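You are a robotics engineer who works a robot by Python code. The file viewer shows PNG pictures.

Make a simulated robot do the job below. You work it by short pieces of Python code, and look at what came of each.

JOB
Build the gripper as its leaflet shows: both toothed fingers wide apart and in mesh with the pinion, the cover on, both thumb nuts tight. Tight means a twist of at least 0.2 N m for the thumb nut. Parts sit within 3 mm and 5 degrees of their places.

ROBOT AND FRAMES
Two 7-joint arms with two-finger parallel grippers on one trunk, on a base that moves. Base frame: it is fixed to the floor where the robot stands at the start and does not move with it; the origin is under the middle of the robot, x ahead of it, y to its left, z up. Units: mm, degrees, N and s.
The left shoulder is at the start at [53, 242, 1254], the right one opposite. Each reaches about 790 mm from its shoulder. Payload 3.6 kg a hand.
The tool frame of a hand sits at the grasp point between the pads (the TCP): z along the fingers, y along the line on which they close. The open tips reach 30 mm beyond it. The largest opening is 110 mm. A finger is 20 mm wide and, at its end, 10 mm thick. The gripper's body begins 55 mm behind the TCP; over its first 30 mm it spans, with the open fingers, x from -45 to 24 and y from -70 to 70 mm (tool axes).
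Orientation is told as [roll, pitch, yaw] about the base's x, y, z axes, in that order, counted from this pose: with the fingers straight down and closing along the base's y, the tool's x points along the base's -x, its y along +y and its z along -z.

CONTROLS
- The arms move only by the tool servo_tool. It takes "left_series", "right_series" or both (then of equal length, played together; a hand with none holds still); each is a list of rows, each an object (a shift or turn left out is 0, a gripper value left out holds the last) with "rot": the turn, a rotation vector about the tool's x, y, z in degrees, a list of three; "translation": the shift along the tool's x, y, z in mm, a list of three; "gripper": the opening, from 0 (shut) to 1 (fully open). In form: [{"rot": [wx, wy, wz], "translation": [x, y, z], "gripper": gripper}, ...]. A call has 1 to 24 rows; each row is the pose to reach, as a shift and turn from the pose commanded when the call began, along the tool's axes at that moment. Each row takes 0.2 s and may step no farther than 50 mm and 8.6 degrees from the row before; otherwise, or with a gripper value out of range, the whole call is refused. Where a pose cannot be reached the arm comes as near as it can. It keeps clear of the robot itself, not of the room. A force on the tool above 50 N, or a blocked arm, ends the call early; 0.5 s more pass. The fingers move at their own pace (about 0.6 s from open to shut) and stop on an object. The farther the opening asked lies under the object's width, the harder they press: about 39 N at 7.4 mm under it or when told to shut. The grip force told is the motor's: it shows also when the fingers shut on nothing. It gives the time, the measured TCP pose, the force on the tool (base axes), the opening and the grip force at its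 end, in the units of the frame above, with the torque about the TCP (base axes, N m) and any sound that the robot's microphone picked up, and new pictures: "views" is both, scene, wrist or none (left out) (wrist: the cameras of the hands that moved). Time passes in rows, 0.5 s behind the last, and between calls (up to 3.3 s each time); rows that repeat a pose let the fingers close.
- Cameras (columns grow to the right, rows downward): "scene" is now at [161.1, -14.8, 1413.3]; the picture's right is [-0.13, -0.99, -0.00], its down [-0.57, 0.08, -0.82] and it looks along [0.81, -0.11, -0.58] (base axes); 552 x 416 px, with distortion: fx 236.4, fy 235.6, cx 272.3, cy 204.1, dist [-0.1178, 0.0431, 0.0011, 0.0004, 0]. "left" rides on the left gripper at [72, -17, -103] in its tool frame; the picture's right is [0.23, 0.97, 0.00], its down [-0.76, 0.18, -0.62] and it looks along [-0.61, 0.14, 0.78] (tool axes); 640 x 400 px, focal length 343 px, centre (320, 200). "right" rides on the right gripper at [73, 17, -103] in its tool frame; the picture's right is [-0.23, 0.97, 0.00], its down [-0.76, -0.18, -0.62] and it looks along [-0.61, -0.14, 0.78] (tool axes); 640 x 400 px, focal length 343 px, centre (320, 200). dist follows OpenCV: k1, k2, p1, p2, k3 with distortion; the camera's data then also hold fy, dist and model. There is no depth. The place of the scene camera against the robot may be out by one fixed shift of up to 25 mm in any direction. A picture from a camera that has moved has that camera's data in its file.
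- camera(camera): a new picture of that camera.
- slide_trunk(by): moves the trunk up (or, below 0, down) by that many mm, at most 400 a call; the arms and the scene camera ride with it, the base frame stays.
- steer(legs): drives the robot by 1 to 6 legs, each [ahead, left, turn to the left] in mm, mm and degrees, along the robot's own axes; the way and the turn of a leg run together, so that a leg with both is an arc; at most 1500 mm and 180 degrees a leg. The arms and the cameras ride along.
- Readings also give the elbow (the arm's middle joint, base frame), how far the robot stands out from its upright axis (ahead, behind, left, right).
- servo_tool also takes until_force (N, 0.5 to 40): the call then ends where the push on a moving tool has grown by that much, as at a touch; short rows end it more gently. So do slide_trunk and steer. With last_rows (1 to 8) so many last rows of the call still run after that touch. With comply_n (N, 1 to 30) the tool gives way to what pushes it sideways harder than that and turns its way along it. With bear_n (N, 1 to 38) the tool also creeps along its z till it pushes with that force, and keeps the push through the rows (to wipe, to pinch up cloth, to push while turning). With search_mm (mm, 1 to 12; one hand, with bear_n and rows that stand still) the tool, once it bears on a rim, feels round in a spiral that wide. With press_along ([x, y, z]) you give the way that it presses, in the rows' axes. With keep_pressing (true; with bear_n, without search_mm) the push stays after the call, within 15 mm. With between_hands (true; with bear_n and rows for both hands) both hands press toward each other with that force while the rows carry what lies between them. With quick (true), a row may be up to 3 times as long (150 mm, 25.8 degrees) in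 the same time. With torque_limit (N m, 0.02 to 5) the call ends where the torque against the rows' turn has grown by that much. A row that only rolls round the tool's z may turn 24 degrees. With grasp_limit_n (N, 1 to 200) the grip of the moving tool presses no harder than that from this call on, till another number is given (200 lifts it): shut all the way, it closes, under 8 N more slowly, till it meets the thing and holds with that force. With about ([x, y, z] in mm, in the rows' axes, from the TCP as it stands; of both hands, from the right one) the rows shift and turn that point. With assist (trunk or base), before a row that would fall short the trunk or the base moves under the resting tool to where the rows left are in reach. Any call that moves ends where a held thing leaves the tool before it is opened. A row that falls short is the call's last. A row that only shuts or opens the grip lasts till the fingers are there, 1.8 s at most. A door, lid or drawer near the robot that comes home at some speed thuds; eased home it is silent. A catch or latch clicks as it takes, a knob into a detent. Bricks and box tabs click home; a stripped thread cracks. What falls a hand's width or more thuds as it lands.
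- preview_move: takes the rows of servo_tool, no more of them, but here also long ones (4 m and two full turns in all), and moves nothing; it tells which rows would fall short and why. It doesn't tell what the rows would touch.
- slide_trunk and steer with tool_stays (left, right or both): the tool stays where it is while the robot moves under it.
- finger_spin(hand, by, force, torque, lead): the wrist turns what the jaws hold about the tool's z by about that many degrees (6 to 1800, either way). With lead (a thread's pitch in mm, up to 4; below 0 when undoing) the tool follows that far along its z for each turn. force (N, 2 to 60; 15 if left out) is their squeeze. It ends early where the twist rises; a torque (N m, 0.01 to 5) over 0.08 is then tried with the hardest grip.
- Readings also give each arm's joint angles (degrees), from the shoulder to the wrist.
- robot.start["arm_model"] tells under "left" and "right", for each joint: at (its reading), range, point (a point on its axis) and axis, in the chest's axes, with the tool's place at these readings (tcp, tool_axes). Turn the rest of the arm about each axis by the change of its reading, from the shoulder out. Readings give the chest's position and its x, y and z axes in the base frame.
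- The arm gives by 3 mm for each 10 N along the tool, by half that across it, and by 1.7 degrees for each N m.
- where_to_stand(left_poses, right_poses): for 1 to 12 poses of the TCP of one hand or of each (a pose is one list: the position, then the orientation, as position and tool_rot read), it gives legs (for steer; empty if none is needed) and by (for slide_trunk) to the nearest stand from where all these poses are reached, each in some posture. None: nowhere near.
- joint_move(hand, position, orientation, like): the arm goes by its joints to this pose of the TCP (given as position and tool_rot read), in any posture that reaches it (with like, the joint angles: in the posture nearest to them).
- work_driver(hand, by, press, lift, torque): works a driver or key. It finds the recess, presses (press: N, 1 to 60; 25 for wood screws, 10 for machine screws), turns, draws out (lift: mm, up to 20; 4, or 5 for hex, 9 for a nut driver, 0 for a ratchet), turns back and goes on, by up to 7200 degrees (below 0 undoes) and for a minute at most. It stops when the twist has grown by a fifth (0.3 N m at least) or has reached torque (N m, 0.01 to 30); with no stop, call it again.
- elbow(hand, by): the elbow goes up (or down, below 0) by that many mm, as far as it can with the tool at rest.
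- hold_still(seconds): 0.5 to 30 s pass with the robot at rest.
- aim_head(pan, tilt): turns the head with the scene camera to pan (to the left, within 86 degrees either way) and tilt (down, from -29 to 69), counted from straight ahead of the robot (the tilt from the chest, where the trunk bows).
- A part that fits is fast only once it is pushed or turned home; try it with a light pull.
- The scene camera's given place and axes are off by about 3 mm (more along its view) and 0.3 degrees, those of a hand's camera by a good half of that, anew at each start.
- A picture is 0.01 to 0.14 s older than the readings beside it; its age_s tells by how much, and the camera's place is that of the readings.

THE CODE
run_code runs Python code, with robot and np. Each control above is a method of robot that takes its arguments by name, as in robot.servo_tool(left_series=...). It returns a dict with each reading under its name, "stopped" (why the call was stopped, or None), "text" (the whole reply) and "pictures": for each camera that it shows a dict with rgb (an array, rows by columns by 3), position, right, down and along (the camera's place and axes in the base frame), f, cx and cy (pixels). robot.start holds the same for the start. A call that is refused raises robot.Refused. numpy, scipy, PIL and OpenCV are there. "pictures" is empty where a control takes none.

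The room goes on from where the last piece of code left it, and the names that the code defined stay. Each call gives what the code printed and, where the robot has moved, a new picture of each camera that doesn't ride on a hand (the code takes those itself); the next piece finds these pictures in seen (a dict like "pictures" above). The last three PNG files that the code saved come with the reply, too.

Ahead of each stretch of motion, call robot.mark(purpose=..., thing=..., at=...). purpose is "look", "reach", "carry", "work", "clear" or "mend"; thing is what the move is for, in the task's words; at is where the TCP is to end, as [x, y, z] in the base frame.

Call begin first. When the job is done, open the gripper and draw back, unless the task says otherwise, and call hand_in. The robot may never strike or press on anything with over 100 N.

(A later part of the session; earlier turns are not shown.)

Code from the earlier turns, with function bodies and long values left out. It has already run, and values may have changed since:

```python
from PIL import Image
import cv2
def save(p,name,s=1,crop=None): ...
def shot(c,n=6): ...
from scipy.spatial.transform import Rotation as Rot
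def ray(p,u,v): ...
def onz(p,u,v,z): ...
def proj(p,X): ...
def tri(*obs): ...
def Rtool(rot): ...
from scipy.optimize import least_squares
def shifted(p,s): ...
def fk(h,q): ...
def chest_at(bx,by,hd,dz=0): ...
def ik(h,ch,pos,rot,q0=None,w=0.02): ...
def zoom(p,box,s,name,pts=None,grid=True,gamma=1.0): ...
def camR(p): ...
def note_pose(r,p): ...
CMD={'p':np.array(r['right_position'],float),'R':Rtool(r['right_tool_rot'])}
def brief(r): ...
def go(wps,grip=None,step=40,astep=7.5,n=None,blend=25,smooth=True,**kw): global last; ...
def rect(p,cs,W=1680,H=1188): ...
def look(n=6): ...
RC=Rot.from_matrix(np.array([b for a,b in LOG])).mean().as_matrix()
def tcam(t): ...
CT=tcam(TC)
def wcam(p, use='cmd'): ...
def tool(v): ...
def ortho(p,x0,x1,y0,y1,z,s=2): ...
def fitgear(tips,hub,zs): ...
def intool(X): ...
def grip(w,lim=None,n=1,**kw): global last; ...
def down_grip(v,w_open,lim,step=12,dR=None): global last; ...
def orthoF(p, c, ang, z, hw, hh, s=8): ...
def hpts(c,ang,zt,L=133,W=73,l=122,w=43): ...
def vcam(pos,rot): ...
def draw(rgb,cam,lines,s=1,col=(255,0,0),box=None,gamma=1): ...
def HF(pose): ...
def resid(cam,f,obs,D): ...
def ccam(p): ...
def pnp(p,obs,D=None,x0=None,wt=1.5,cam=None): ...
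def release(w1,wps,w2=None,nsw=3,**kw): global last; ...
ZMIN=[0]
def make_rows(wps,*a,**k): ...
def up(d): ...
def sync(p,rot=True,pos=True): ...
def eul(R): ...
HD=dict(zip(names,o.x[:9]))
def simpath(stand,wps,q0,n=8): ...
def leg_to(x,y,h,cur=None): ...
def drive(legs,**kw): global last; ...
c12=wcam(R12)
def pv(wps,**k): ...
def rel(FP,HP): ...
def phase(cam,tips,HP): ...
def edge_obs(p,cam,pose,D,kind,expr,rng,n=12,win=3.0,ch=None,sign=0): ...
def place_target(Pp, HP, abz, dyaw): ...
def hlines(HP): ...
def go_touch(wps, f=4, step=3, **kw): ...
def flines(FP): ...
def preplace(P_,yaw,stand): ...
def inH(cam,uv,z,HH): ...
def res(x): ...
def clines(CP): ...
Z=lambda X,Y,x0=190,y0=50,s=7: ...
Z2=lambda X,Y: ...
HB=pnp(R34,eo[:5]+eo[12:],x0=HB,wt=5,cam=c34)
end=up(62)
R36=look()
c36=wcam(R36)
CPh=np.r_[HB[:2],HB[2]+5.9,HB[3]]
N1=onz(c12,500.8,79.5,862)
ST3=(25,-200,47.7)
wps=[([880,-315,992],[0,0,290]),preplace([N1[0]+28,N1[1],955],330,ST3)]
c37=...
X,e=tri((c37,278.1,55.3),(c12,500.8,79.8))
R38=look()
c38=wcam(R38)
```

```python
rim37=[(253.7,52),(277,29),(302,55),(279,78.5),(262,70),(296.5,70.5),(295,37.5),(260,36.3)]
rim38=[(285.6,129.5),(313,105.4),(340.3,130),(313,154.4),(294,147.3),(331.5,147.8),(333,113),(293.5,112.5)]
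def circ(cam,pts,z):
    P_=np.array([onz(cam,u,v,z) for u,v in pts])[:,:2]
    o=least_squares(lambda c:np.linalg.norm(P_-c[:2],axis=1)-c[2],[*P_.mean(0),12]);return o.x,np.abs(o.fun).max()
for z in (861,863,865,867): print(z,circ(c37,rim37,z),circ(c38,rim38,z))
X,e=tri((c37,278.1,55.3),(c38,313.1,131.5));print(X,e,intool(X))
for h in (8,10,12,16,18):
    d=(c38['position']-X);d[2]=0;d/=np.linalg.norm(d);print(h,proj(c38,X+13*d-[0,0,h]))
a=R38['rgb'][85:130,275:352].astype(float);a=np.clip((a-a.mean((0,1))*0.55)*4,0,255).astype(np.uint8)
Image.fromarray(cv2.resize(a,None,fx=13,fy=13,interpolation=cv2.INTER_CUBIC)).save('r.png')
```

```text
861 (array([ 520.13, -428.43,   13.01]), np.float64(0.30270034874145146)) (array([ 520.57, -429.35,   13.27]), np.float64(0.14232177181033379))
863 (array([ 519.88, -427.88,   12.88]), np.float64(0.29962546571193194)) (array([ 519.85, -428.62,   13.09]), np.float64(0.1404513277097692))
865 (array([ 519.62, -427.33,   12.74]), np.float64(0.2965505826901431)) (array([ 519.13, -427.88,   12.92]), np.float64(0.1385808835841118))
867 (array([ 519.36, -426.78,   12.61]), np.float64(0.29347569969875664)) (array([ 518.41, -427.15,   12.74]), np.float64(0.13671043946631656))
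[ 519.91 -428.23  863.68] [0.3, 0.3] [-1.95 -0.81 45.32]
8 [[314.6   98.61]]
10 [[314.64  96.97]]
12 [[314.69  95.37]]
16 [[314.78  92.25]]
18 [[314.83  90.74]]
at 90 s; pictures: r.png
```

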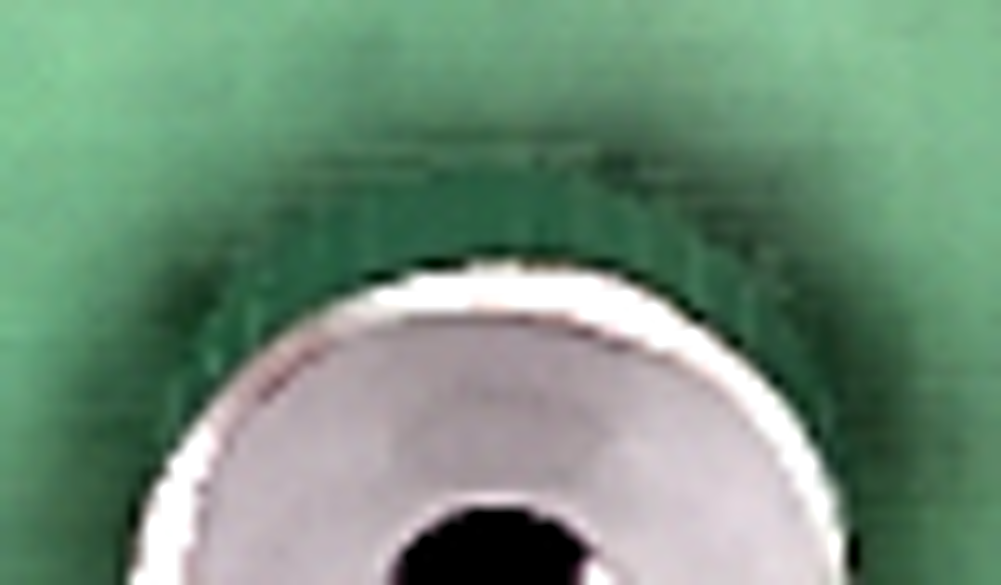

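```python
ZMIN[0]=880
v=intool([519.5,-428.25,887.5]);print(v)
down_grip(v,38,30,step=10)
R39=look();c39=wcam(R39);zoom(R39,(270,105,360,190),13,'r2.png',gamma=0.7,pts=proj(CT,[[0,0,z] for z in (21.5,22.5,23.5)]))
```

```text
[-1.6  -1.03 21.5 ]
t 92.2 stopped None | pos [519.3, -428.0, 888.8] rot [0.0, -0.1, -30.0] F [0.3, -0.2, 1.1] T [-0.01, 0.02, -0.01] w 24.7 gf 26.6 
  q [7.2, 112.2, -69.5, 121.8, -116.8, 25.7, -78.9] elbow [470.9, -520.1, 1348.1] chest [52.4, -174.8, 1257.6]
   {'left_mean force': [0.31, -0.22, -0.14], 'right_mean force': [0.0, -0.02, -0.02], "right joints allow a turn about the tool's z of": [270.0, -160.0], 'stops so far': '1, the hardest at 58 N'}
cam in cmd frame [  72.09   16.06 -102.4 ] in read frame [  71.61   15.94 -101.23]
at 92 s; pictures: scene, r2.png
```

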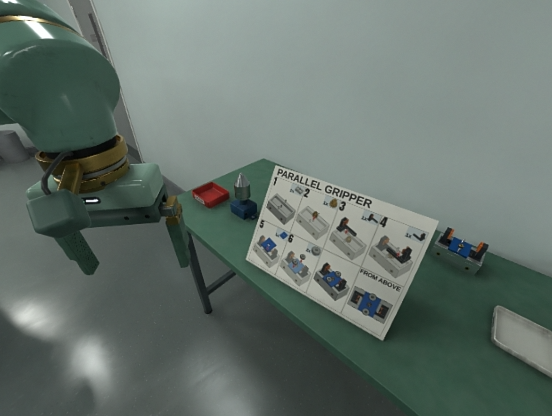

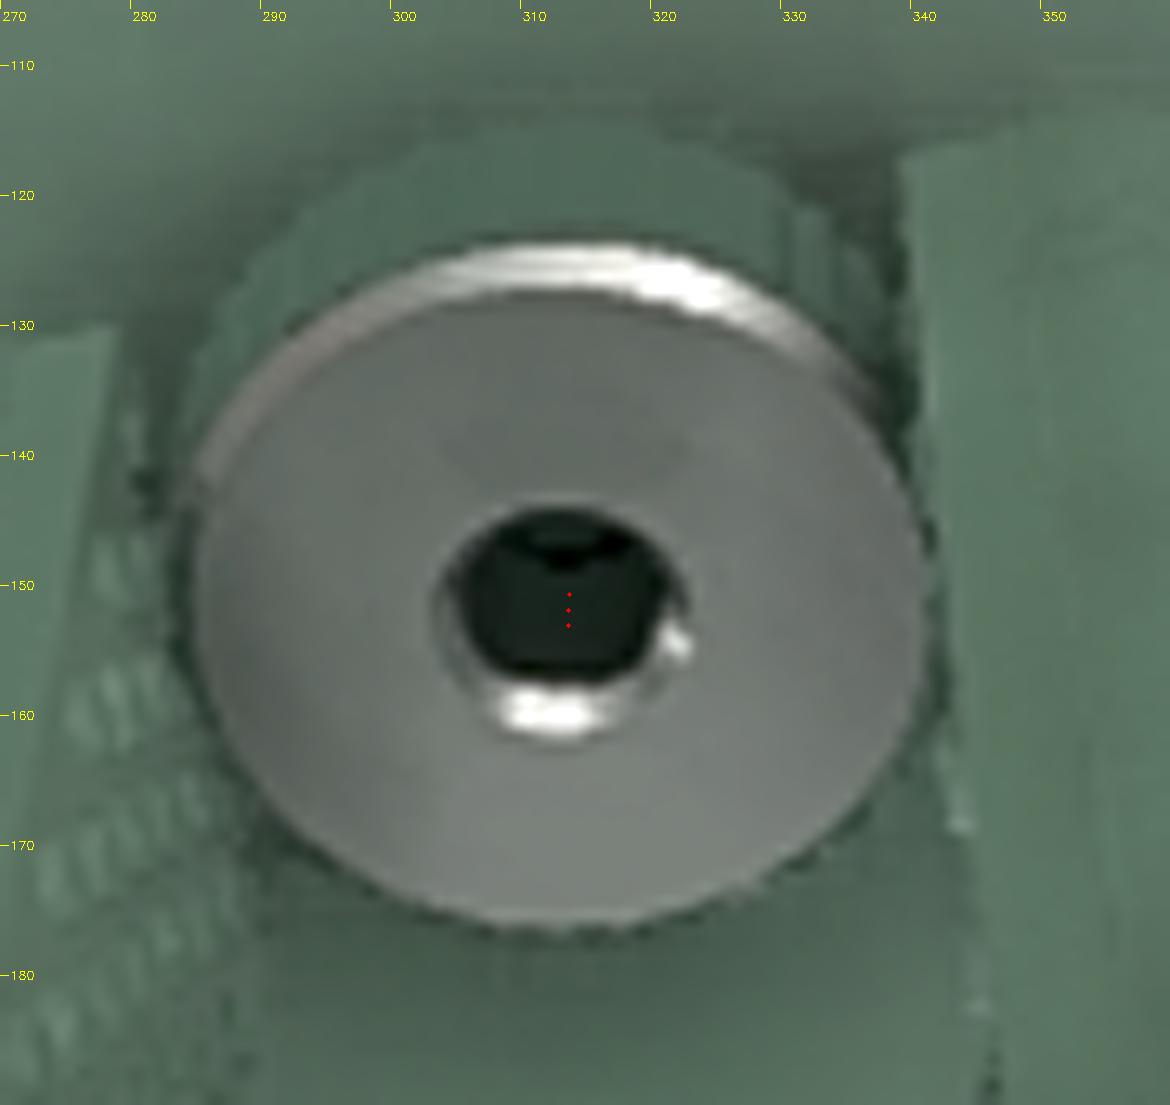

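```python
SN=HF(HB[:4])([0,-HD['sy'],HD['hs']]);SF=HF(HB[:4])([0,HD['sy'],HD['hs']]);print(SN,SF)
ST4=(284,-110,48)
robot.mark(purpose='carry',thing='thumb nut',at=[float(SN[0]),float(SN[1]),952])
ZMIN[0]=915
wps=[(up(40),CMD['R']),preplace([SN[0],SN[1],1002],362,ST4)];print(wps[1])
if pv(wps):
    r=go(wps)
    if not r['stopped'] and r['right_grip_width']>22:
        drive([leg_to(*ST4)])
        R40=look();sync(R40);c40=ccam(R40)
        Image.fromarray(draw(R40['rgb'],c40,hlines(HB)+clines(CPh),6,box=(180,30,470,220),gamma=0.7)).save('r2.png')
```

```text
[ 893.25 -215.7   916.24] [ 952.05 -222.42  916.24]
(array([ 636.3 , -309.91, 1002.  ]), [0, 0, 361.5])
8 every row is in reach
t 94.4 stopped None | pos [634.6, -308.2, 1003.1] rot [0.0, 0.1, 1.7] F [0.2, -0.2, -0.5] T [-0.03, -0.05, 0.02] w 24.7 gf 26.6 
  q [-4.8, 115.7, -25.6, 108.9, -87.8, 57.8, -140.6] elbow [486.7, -481.4, 1374.5] chest [52.4, -174.7, 1257.6]
   {"right joints allow a turn about the tool's z of": [350.0, -30.0], 'stops so far': '1, the hardest at 58 N'}
t 97.7 stopped None | pos [891.9, -215.0, 1002.2] rot [0.0, 0.1, 1.8] F [-0.6, 0.3, -1.2] T [-0.02, -0.03, 0.0] w 24.7 gf 26.7 
  q [-4.9, 115.7, -25.5, 109.0, -87.9, 57.7, -140.4] elbow [746.4, -386.8, 1371.8] chest [306.2, -85.5, 1257.4]
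   {'stops so far': '1, the hardest at 58 N'}
[288.4, -107.3, 48.0] left [454.7, 264.4, 1205.4] [186.3, 375.6, 1371.4]
cam in cmd frame [  71.49   16.55 -101.38] in read frame [  71.49   16.55 -101.38]
sync [ 892.77 -215.25 1001.48] [-0.05  0.04  1.83] cam-derived [-0.09 -0.02  1.85]
at 98 s; pictures: scene, r2.png
```

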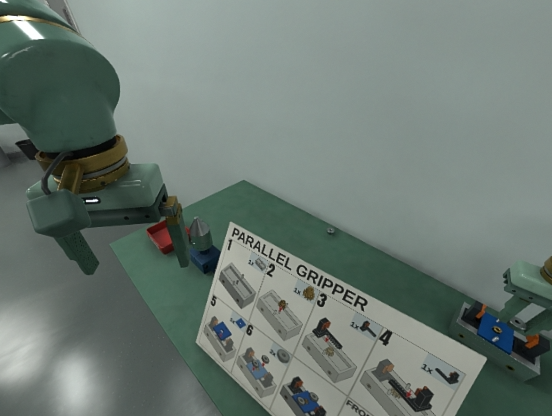

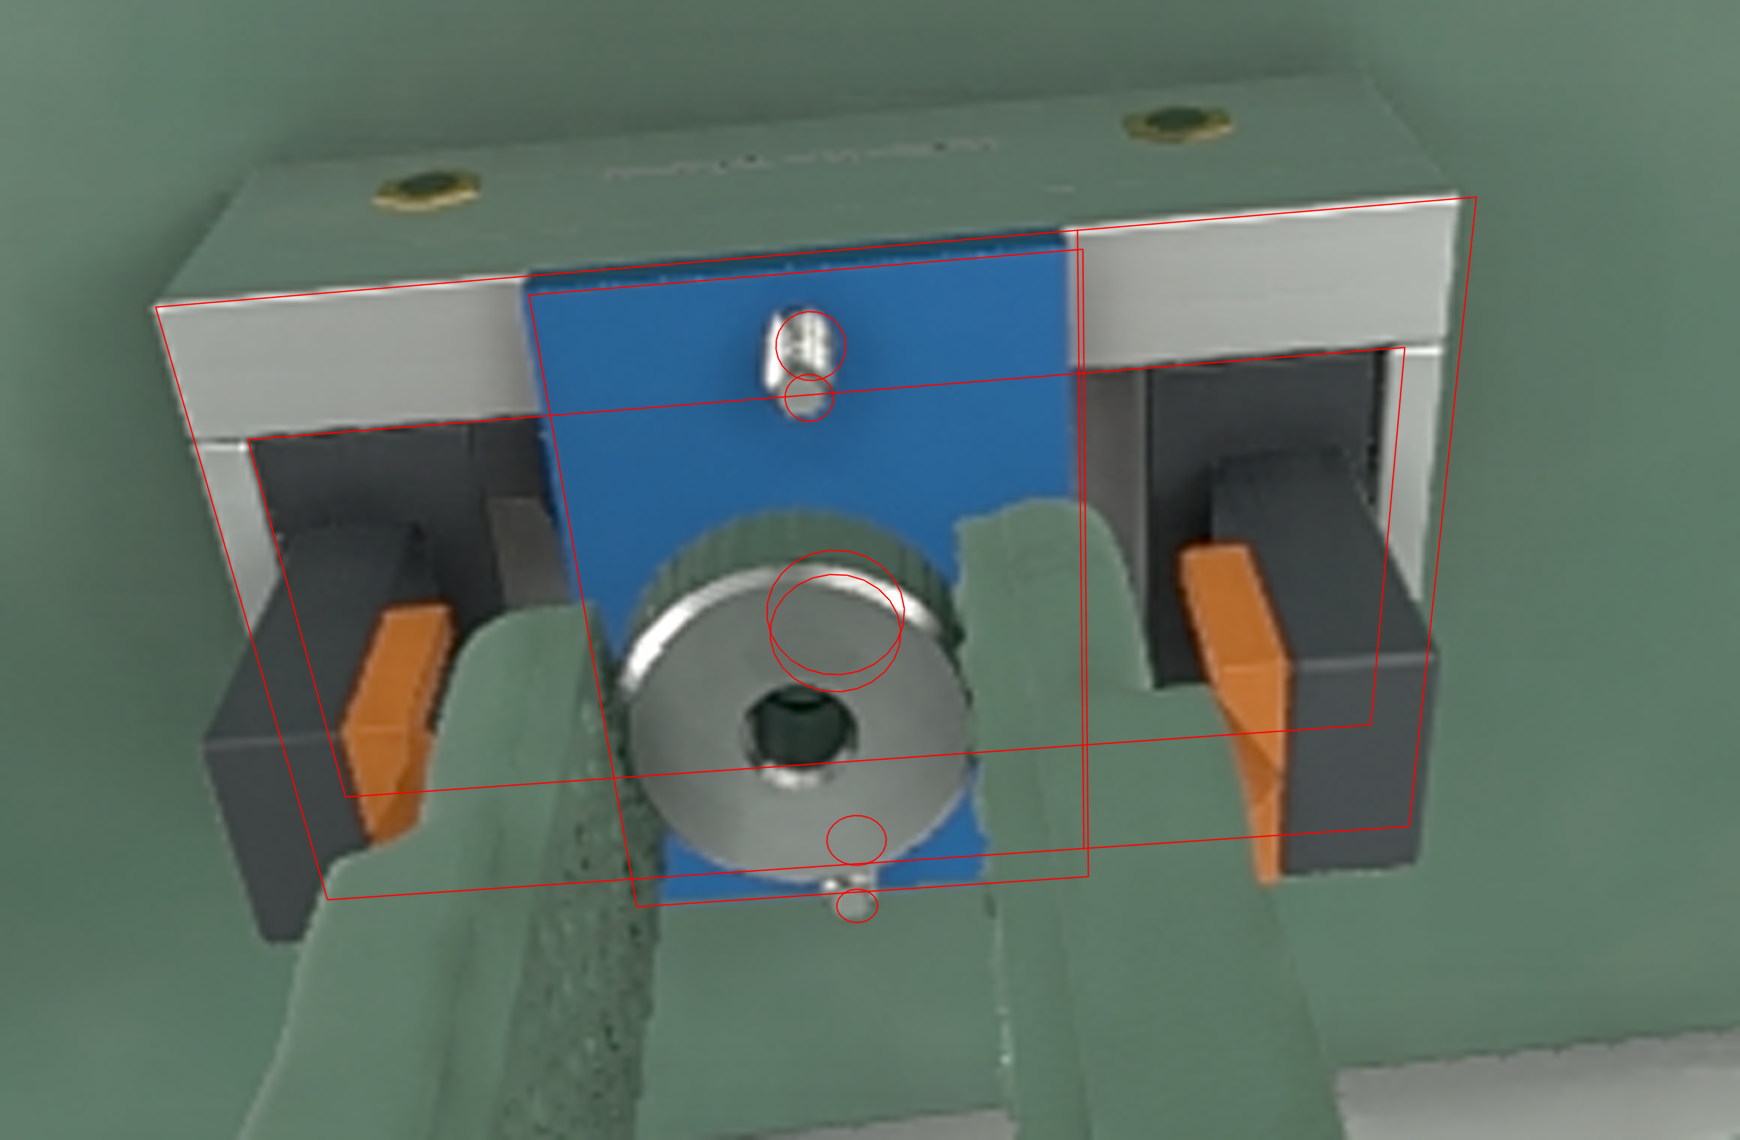

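```python
def house_near(p,c,H0,extra=[],side=-1,ends=(1,-1)):
    s='-' if side<0 else ''
    H=H0
    for it in range(2):
        eo=edge_obs(p,c,H,HD,'a','0,%sW/2,0'%s,(-63,-31),8,win=4-it*1.5)+edge_obs(p,c,H,HD,'a','0,%sW/2,0'%s,(31,63),8,win=4-it*1.5)
        for e in ends: eo+=edge_obs(p,c,H,HD,'b','%d*L/2,0,0'%e,(34*side,24*side),6,win=4-it*1.5)
        o=least_squares(lambda x:resid(c,HF(x),eo+extra,HD)+[x[4]*6,x[5]*6],H,loss='soft_l1',f_scale=0.3);H=o.x
    print('pose',H,np.round(o.fun,1));return H
HB=house_near(R40,c40,HB,[('p','0,-sy,hs',Z(801,395,180,30,6)),('p','0,sy,hs',Z(852,904,180,30,6))])
SN=HF(HB)([0,-HD['sy'],HD['hs']]);print(intool(SN))
Nin=onz(CT,313.2,152.6,22.5);print('nut in tool',Nin)
ZMIN[0]=955
Rn=Rtool([0,0,382]);tg=SN+[0,0,38.5+4]-Rn@np.r_[Nin[:2],0]
if pv([(tg,Rn)],step=14):
    r=go([(tg,Rn)],step=14)
    R41=look();c41=wcam(R41);print(eul(camR(R41)@RC.T))
    Image.fromarray(draw(R41['rgb'],c41,hlines(HB),5,box=(140,50,500,250),gamma=0.7)).save('r2.png')
```

```text
pose [ 922.83 -220.13  894.97  263.55    0.     -0.01] [-0.   0.1  0.1 -0.1 -0.   0.1 -0.   0.1  0.1 -0.2  0.2  0.  -0.1  0.2
 -0.1  0.3 -0.1 -0.1  0.   0.1  0.   0.   0.1  0.3  0.  -0.1  0.2  0.
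 -0.4 -0.3 -0.6 -1.   0.  -0.1]
[-0.66 -1.5  87.3 ]
nut in tool [-0.29 -0.3  22.5 ]
5 every row is in reach
t 99.2 stopped None | pos [893.9, -217.0, 956.2] rot [0.3, 0.1, 22.0] F [-0.2, -0.3, -0.7] T [0.0, 0.0, 0.0] w 24.7 gf 26.9 
  q [-13.0, 110.0, -21.1, 106.4, -93.4, 54.9, -157.0] elbow [757.2, -384.9, 1338.4] chest [306.3, -85.8, 1257.4]
   {"right joints allow a turn about the tool's z of": [330.0, -10.0], 'stops so far': '1, the hardest at 58 N'}
cam in cmd frame [  72.99   16.47 -103.02] in read frame [  73.82   17.68 -103.28]
[ 0.13  0.   21.89]
at 99 s; pictures: scene, r2.png
```

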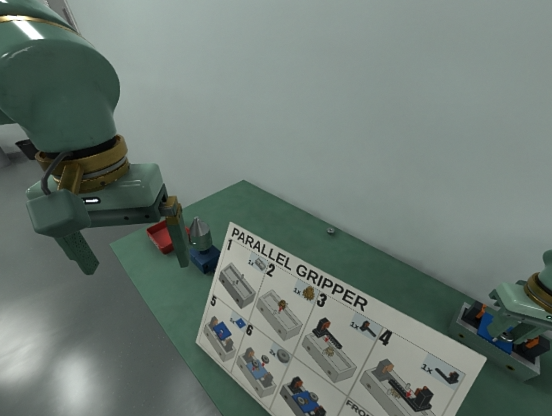

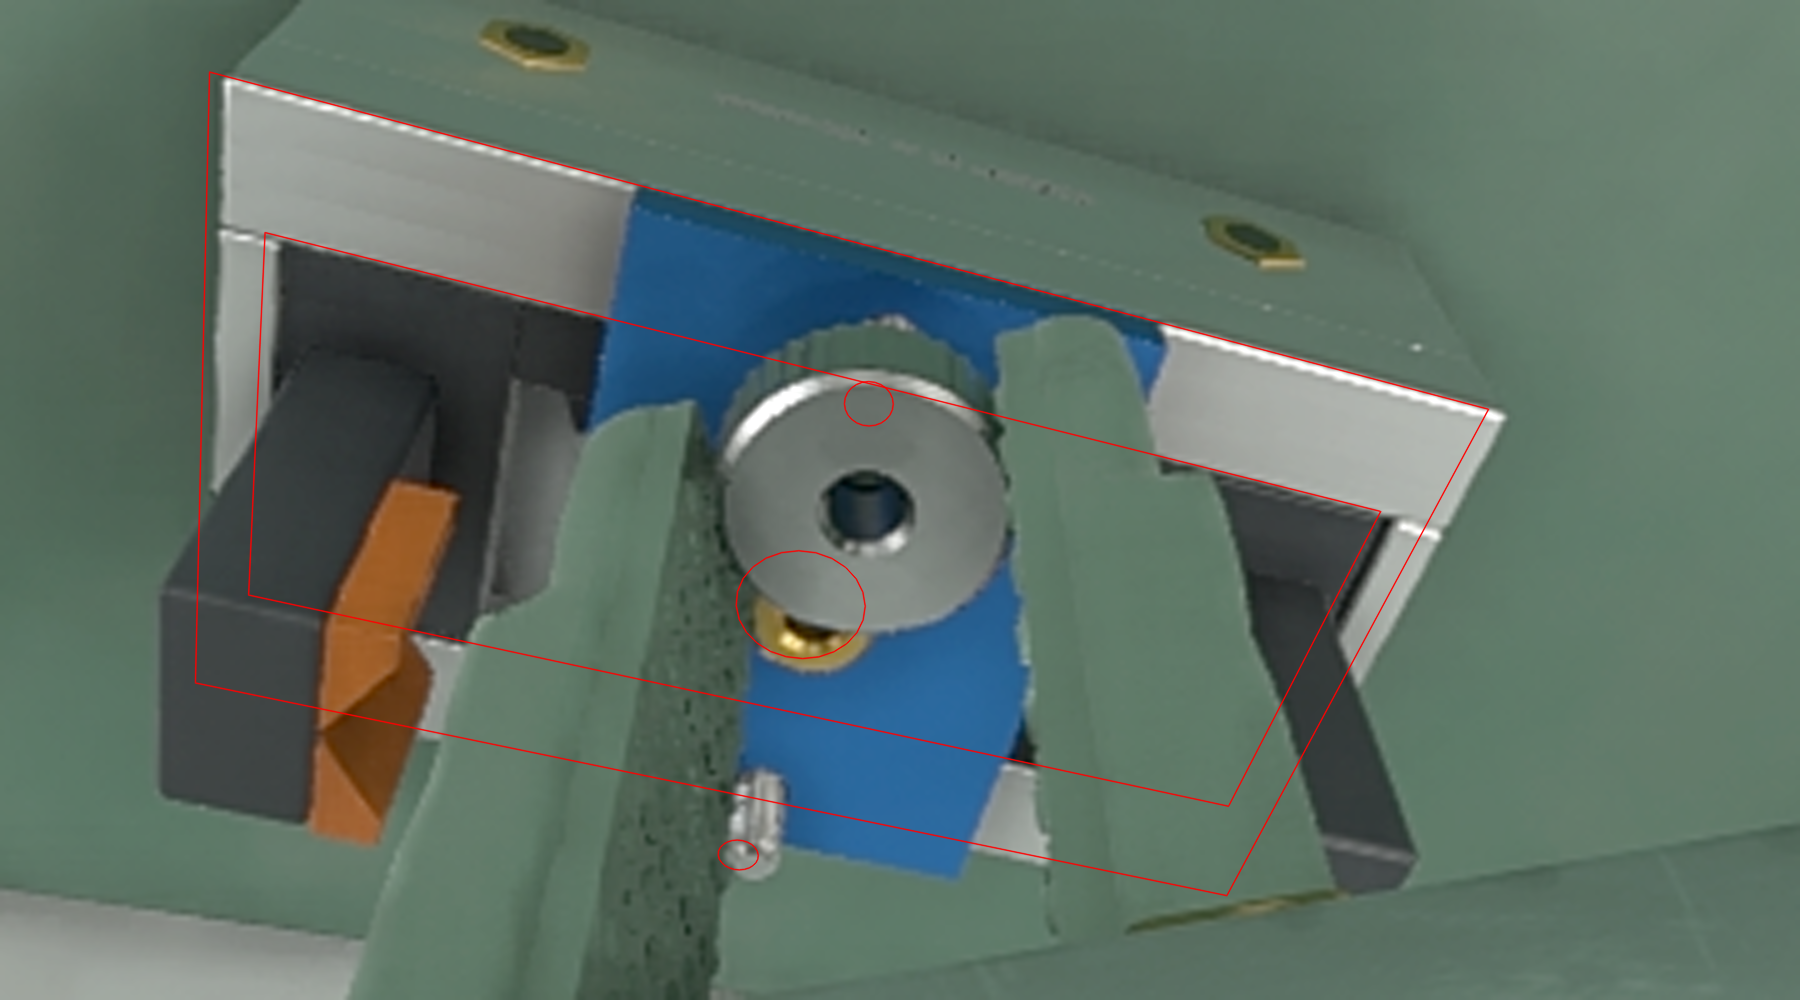

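```python
H0=HB.copy();H0[1]+=1.4
HB=house_near(R41,c41,H0,[('p','0,sy,hs',Z(753,866,140,50,5))])
SN=HF(HB)([0,-HD['sy'],HD['hs']]);v=intool(SN);print(v,SN)
d=np.r_[v[:2]-Nin[:2],0];assert np.linalg.norm(d)<2.5
ZMIN[0]=940
p1=tool(d+[0,0,0.5]);zs=CMD['p'][2]
r=go_touch([(p1,CMD['R']),(p1-[0,0,14],CMD['R'])],3,1.5)
R42=look();c42=wcam(R42)
Image.fromarray(draw(R42['rgb'],c42,hlines(HB),5,box=(140,50,500,250),gamma=0.7)).save('r2.png')
zoom(R42,(270,105,360,190),10,'r.png',gamma=0.7,pts=[(313.2,152.6)])
```

```text
pose [ 922.67 -218.36  895.99  263.56    0.01   -0.  ] [-0.  -0.  -0.  -0.  -0.  -0.  -0.   0.1  0.1  0.1 -0.  -0.  -0.  -0.
 -0.  -0.   0.1 -0.  -0.   0.1 -0.2 -0.   0.  -0.1  0.1  0.1  0.  -0.1
  0.  -0.8  0.  -0. ]
[-0.79  1.4  41.48] [ 893.26 -215.03  915.2 ]
t 101.0 stopped stopped in row 7 (right hand): the force on the tool changed by as much as was asked; the commanded pose now lies on the row's line, as far along as the tool got | pos [892.8, -214.2, 952.9] rot [0.3, 0.1, 21.9] F [0.5, 0.4, 0.1] T [0.0, -0.04, -0.04] w 24.7 gf 26.7 
  q [-14.5, 109.4, -19.5, 106.1, -94.2, 55.1, -156.5] elbow [762.9, -385.6, 1331.5] chest [306.4, -85.7, 1257.4]
   {"right joints allow a turn about the tool's z of": [330.0, -10.0], 'stops so far': '1, the hardest at 58 N', 'stopped in row 7 (right hand)': "the force on the tool changed by as much as was asked; the commanded pose now lies on the row's line, as far along as the tool got"}
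cmd moved [-0.16  1.76 -3.3 ]
cam in cmd frame [  71.85   15.4  -103.12] in read frame [  72.22   15.17 -103.4 ]
at 101 s; pictures: scene, r2.png, r.png
```

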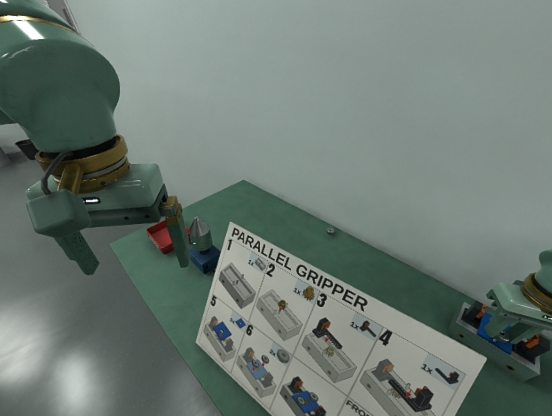

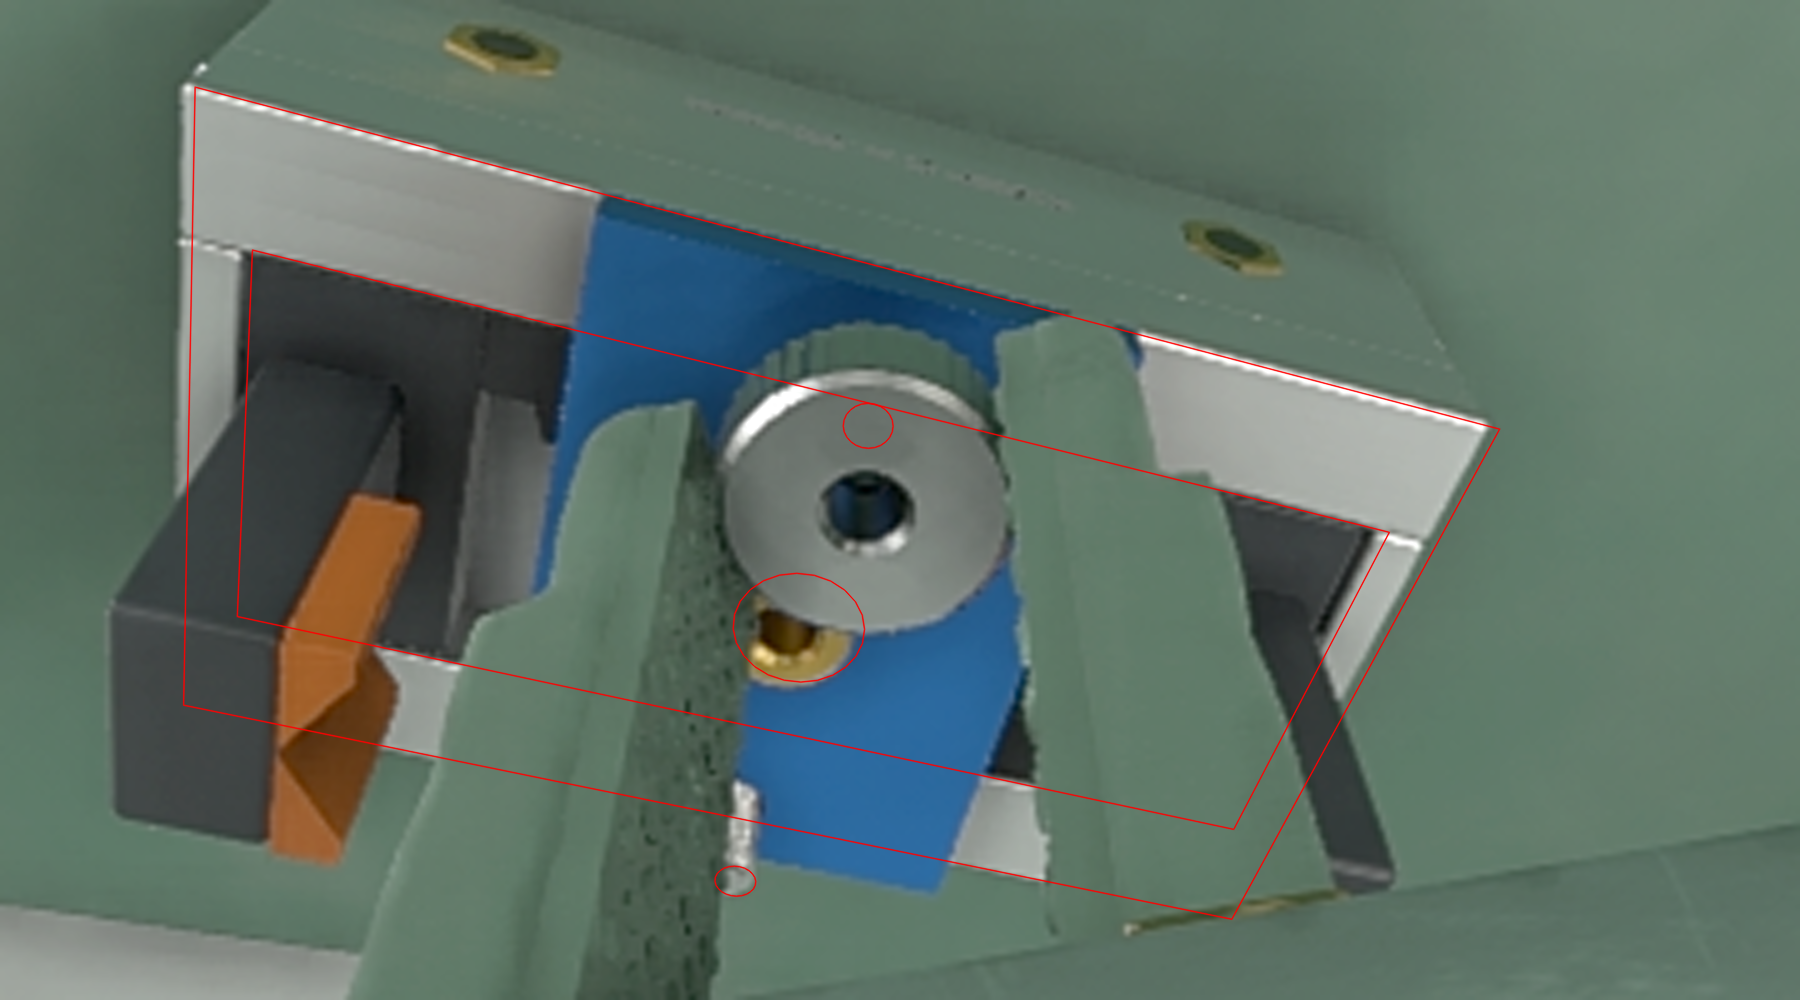

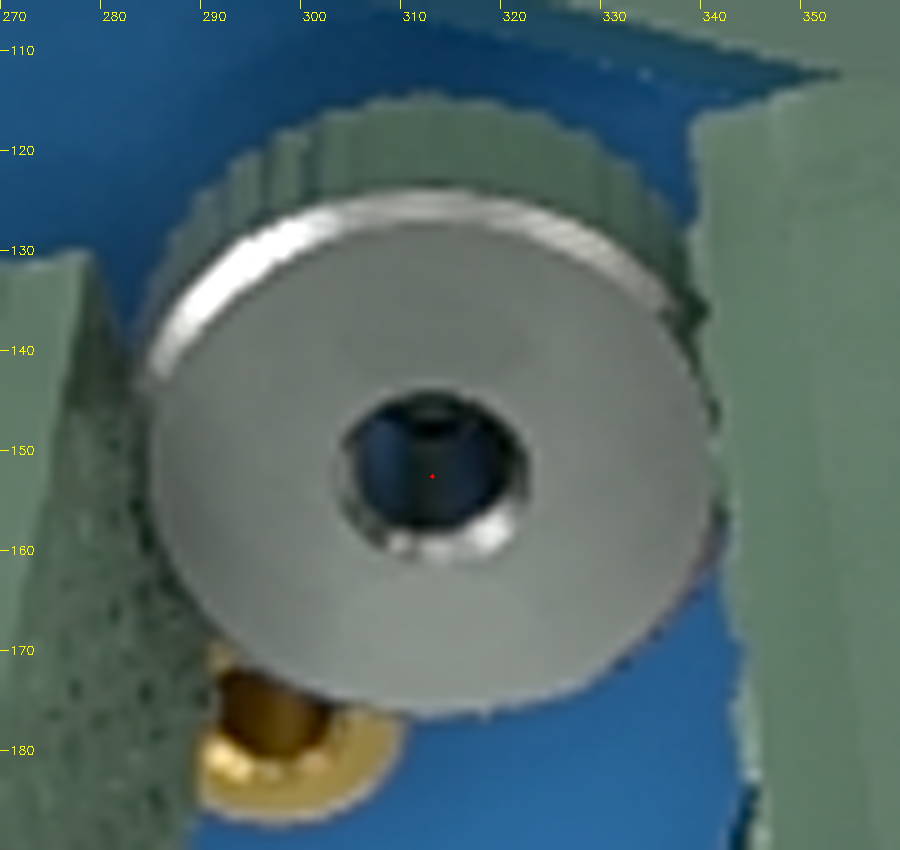

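```python
H0=HB.copy();H0[1]-=1.0
HB=house_near(R42,c42,H0)
SN=HF(HB)([0,-HD['sy'],HD['hs']]);v=intool(SN);print(v,SN)
d=np.r_[v[:2]-Nin[:2],0];assert np.linalg.norm(d)<2
p1=tool(d+[0,0,-0.3])
r=go_touch([(p1,CMD['R']),(p1-[0,0,12],CMD['R'])],4,1.0)
R43=look();c43=wcam(R43)
HB=house_near(R43,c43,HB);print(intool(HF(HB)([0,-HD['sy'],HD['hs']])))
zoom(R43,(270,105,360,190),10,'r.png',gamma=0.7,pts=[(313.2,152.6)])
```

```text
pose [ 922.43 -219.39  895.71  263.68    0.     -0.  ] [-0.  -0.  -0.   0.1 -0.  -0.  -0.1 -0.   0.   0.   0.   0.1  0.   0.
  0.  -0.1 -0.1 -0.2  0.   0.2  0.   0.1  0.  -0.1  0.   0.   0.   0.
  0.  -0. ]
[ 0.35 -1.22 38.45] [ 893.02 -216.13  914.93]
t 104.0 stopped stopped in row 12 (right hand): the force on the tool changed by as much as was asked; the commanded pose now lies on the row's line, as far along as the tool got | pos [892.8, -213.8, 945.1] rot [0.3, 0.0, 21.9] F [0.8, 1.6, -1.6] T [0.03, -0.01, 0.0] w 24.6 gf 26.8 
  q [-15.9, 108.4, -18.8, 105.6, -95.2, 54.6, -155.9] elbow [762.3, -388.4, 1332.0] chest [306.7, -85.6, 1257.3]
   {"right joints allow a turn about the tool's z of": [330.0, -10.0], 'stops so far': '1, the hardest at 58 N', 'stopped in row 12 (right hand)': "the force on the tool changed by as much as was asked; the commanded pose now lies on the row's line, as far along as the tool got"}
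cmd moved [-0.24 -1.1  -7.8 ]
cam in cmd frame [  71.88   16.27 -102.22] in read frame [  72.86   14.74 -102.62]
pose [ 921.63 -219.46  896.23  263.8    -0.      0.  ] [ 0.  -0.1  0.1 -0.1  0.   0.   0.   0.   0.1  0.   0.2 -0.1 -0.1  0.2
 -0.1 -0.1  0.   0.   0.   0.   0.  -0.4  0.   0.   0.  -0.  -0.  -0.
 -0.   0. ]
[ 0.51 -0.12 30.14]
at 104 s; pictures: scene, r.png
```

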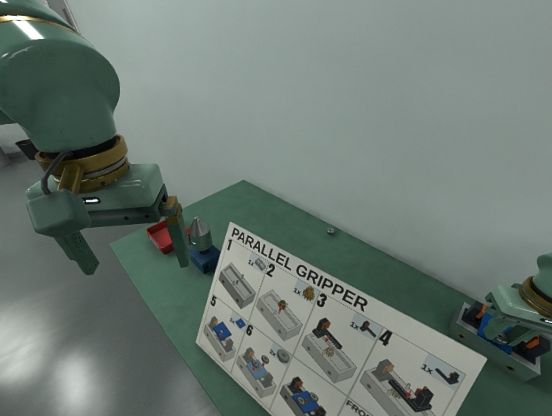

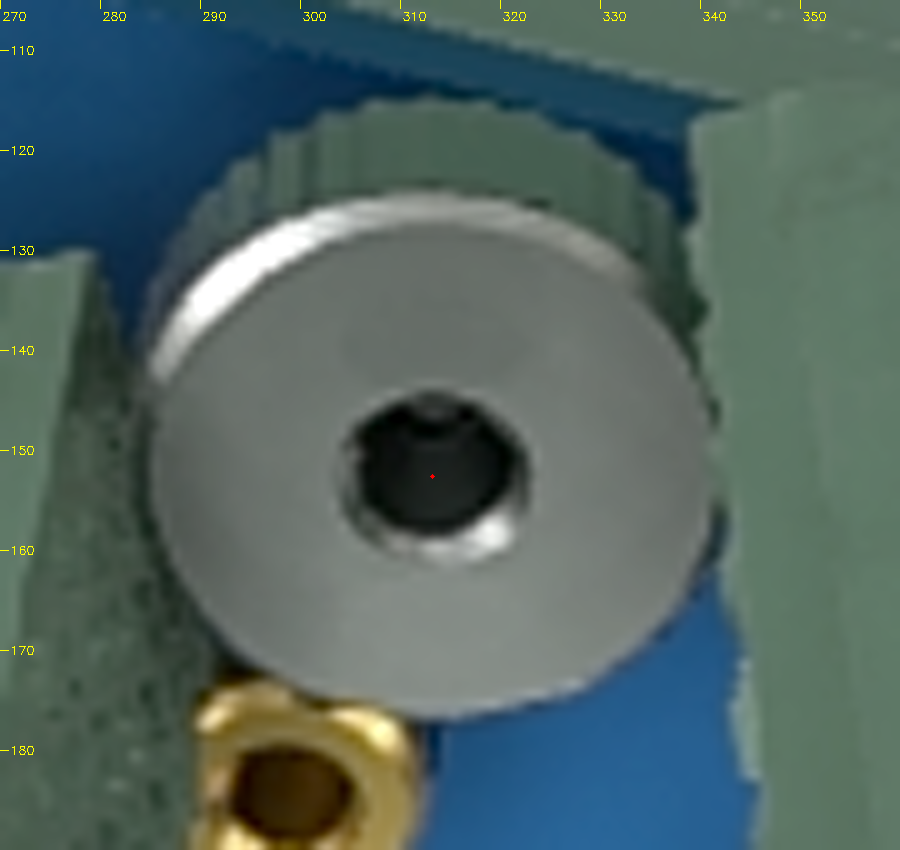

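```python
def roll(deg,per=20,gr=None,**kw):
    global last
    n=int(np.ceil(abs(deg)/per));rows=[{'rot':[0,0,deg*(i+1)/n]} for i in range(n)]
    if gr is not None:
        for r_ in rows:r_['gripper']=gr/110.
    y0=last['right_tool_rot'][2];z0=last['right_position'][2]
    last=robot.servo_tool(right_series=rows,**kw);brief(last)
    if last['stopped']: CMD['R']=Rot.from_euler('z',last['right_tool_rot'][2]-y0,degrees=True).as_matrix()@CMD['R']
    else: CMD['R']=CMD['R']@Rot.from_euler('z',deg,degrees=True).as_matrix()
    if 'bear_n' in kw: CMD['p']=CMD['p']+[0,0,last['right_position'][2]-z0]
robot.mark(purpose='work',thing='thumb nut',at=up(-5).tolist())
print(robot.preview_move(right_series=[{'rot':[0,0,20*(i+1)]} for i in range(15)])['text'])
roll(300,20,bear_n=3,torque_limit=0.15,grasp_limit_n=20)
R44=look();c44=wcam(R44)
Image.fromarray(draw(R44['rgb'],c44,hlines(HB),5,box=(140,0,500,250),gamma=0.7)).save('r2.png')
```

```text
every row is in reach
t 107.5 stopped None | pos [893.4, -214.6, 943.3] rot [0.0, -0.2, 82.2] F [0.9, -0.2, 2.2] T [0.01, -0.04, 0.03] w 24.5 gf 19.2 
  q [2.2, 98.3, -27.6, 105.8, -108.7, 68.2, 141.2] elbow [750.1, -419.4, 1284.6] chest [306.4, -85.6, 1257.4]
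   {"right joints allow a turn about the tool's z of": [30.0, -310.0], 'stops so far': '1, the hardest at 58 N'}
cam in cmd frame [  72.33   16.44 -102.12] in read frame [  73.37   17.25 -102.86]
at 107 s; pictures: scene, r2.png
```

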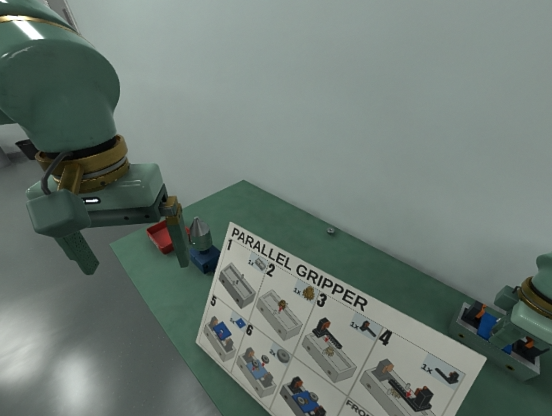

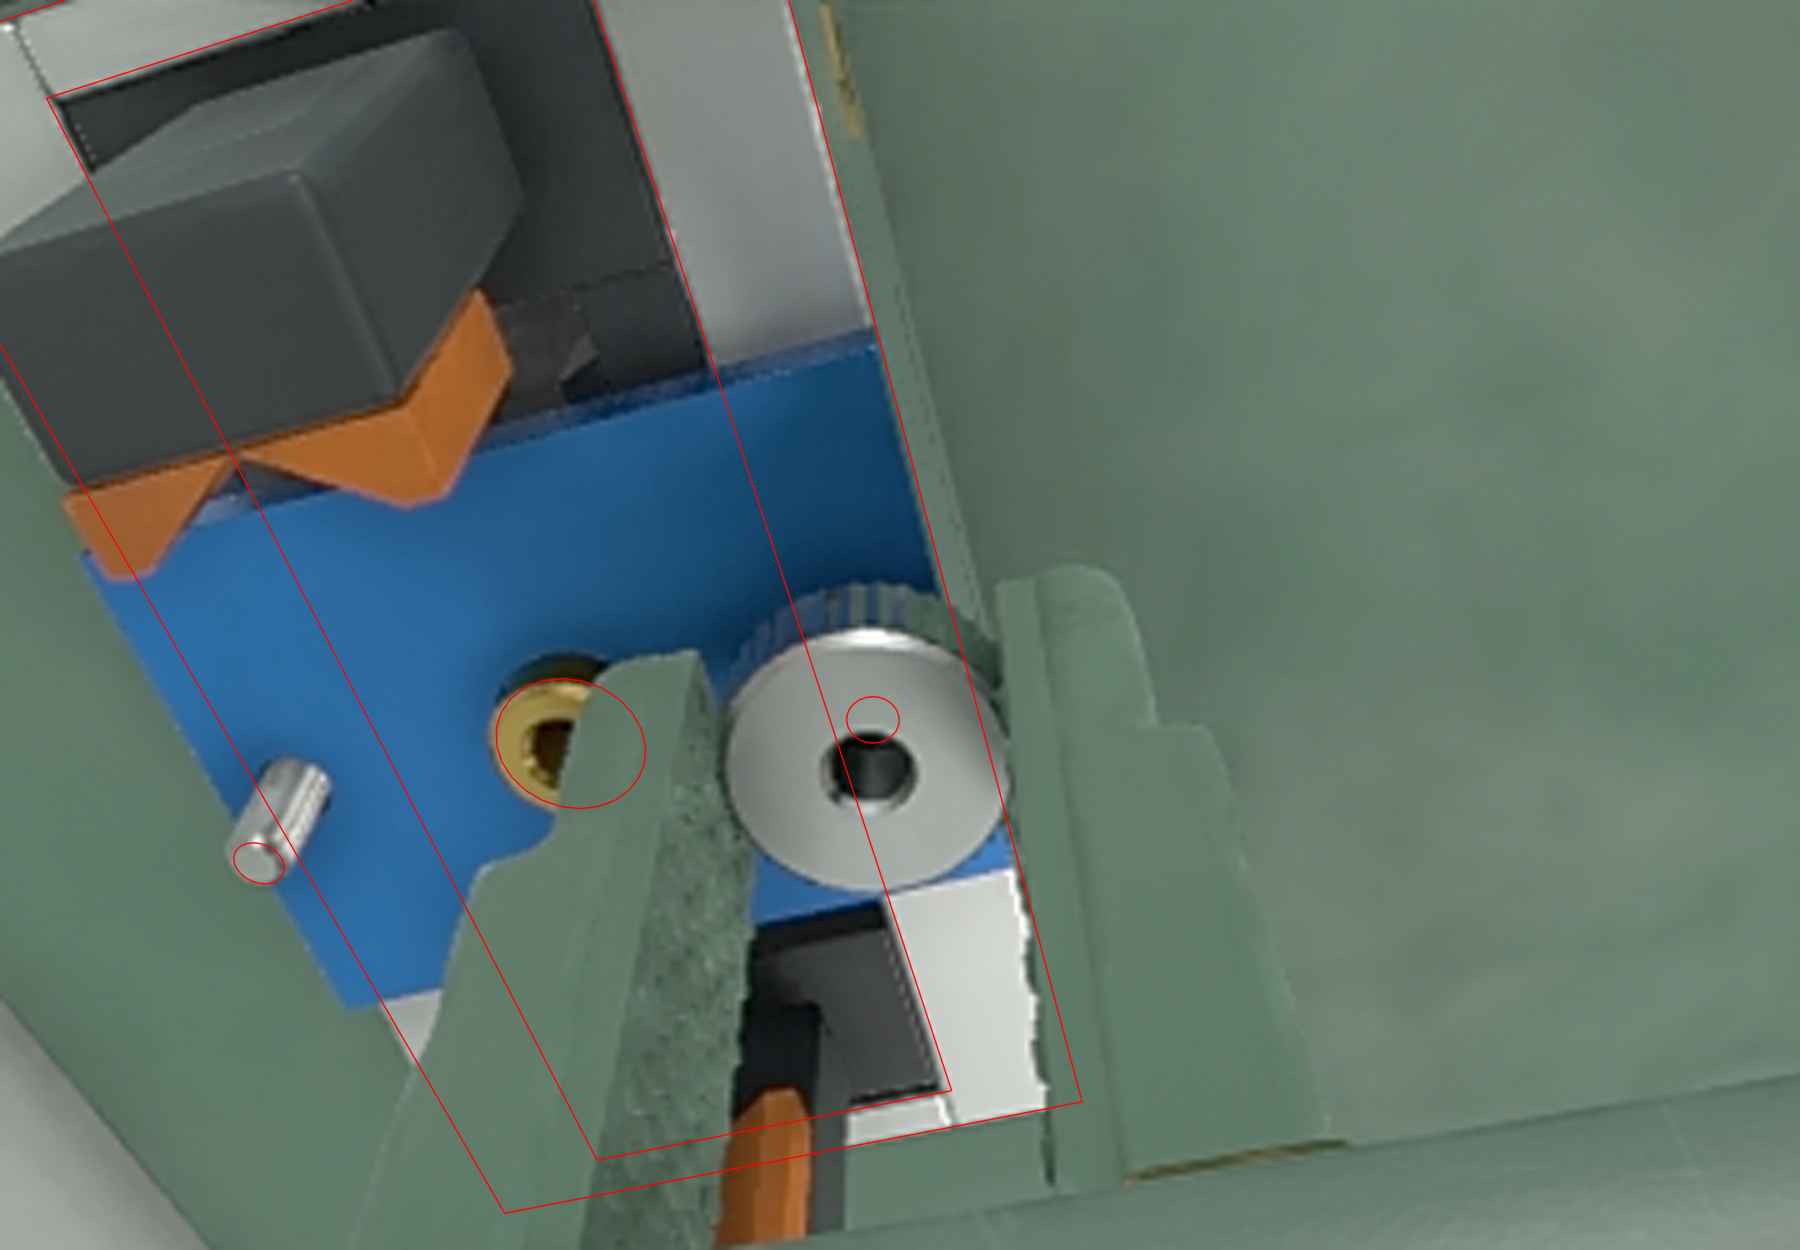

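```python
def rewind(deg,w=33,per=24,dz=0):
    global last
    n=int(np.ceil(abs(deg)/per));rows=[{'gripper':w/110.}]+[{'rot':[0,0,-deg*(i+1)/n],'translation':[0,0,dz*min(1,(i+1)/2)]} for i in range(n)]
    last=robot.servo_tool(right_series=rows);brief(last);assert not last['stopped']
    CMD['p']=tool([0,0,dz]);CMD['R']=CMD['R']@Rot.from_euler('z',-deg,degrees=True).as_matrix()
rewind(300,dz=-0.5)
R45=look();c45=wcam(R45)
HB=house_near(R45,c45,HB);print(intool(HF(HB)([0,-HD['sy'],HD['hs']])))
hs_=np.arange(21,29)
zoom(R45,(270,105,360,190),13,'r.png',gamma=0.7,pts=proj(c45,HF(HB)([[0,-HD['sy'],h] for h in hs_])))
print(dict(zip(hs_.tolist(),np.round(proj(c45,HF(HB)([[0,-HD['sy'],h] for h in hs_])),1).tolist())))
```

```text
t 111.0 stopped None | pos [893.1, -215.6, 944.8] rot [0.0, 0.0, 22.4] F [0.0, -1.0, 0.6] T [0.02, -0.02, -0.01] w 32.5 gf 0.1 
  q [-16.0, 108.1, -18.6, 105.6, -95.8, 54.9, -156.2] elbow [762.4, -388.6, 1328.9] chest [306.3, -85.7, 1257.4]
   {"right joints allow a turn about the tool's z of": [330.0, -10.0], 'stops so far': '1, the hardest at 58 N'}
cam in cmd frame [  73.04   15.01 -103.52] in read frame [  73.49   15.36 -103.  ]
pose [ 922.68 -219.11  895.68  263.3     0.     -0.  ] [-0.1 -0.  -0.  -0.   0.1 -0.  -0.   0.1  0.1 -0.   0.1  0.  -0.1 -0.1
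  0.  -0.1 -0.  -0.  -0.1  0.2 -0.  -0.   0.  -0.1  0.   0.   0.  -0.1
  0.  -0. ]
[-0.72  0.04 29.38]
{21: [314.3, 147.3], 22: [314.3, 148.5], 23: [314.3, 149.6], 24: [314.2, 150.8], 25: [314.2, 152.0], 26: [314.2, 153.2], 27: [314.1, 154.4], 28: [314.1, 155.6]}
at 111 s; pictures: scene, r.png
```

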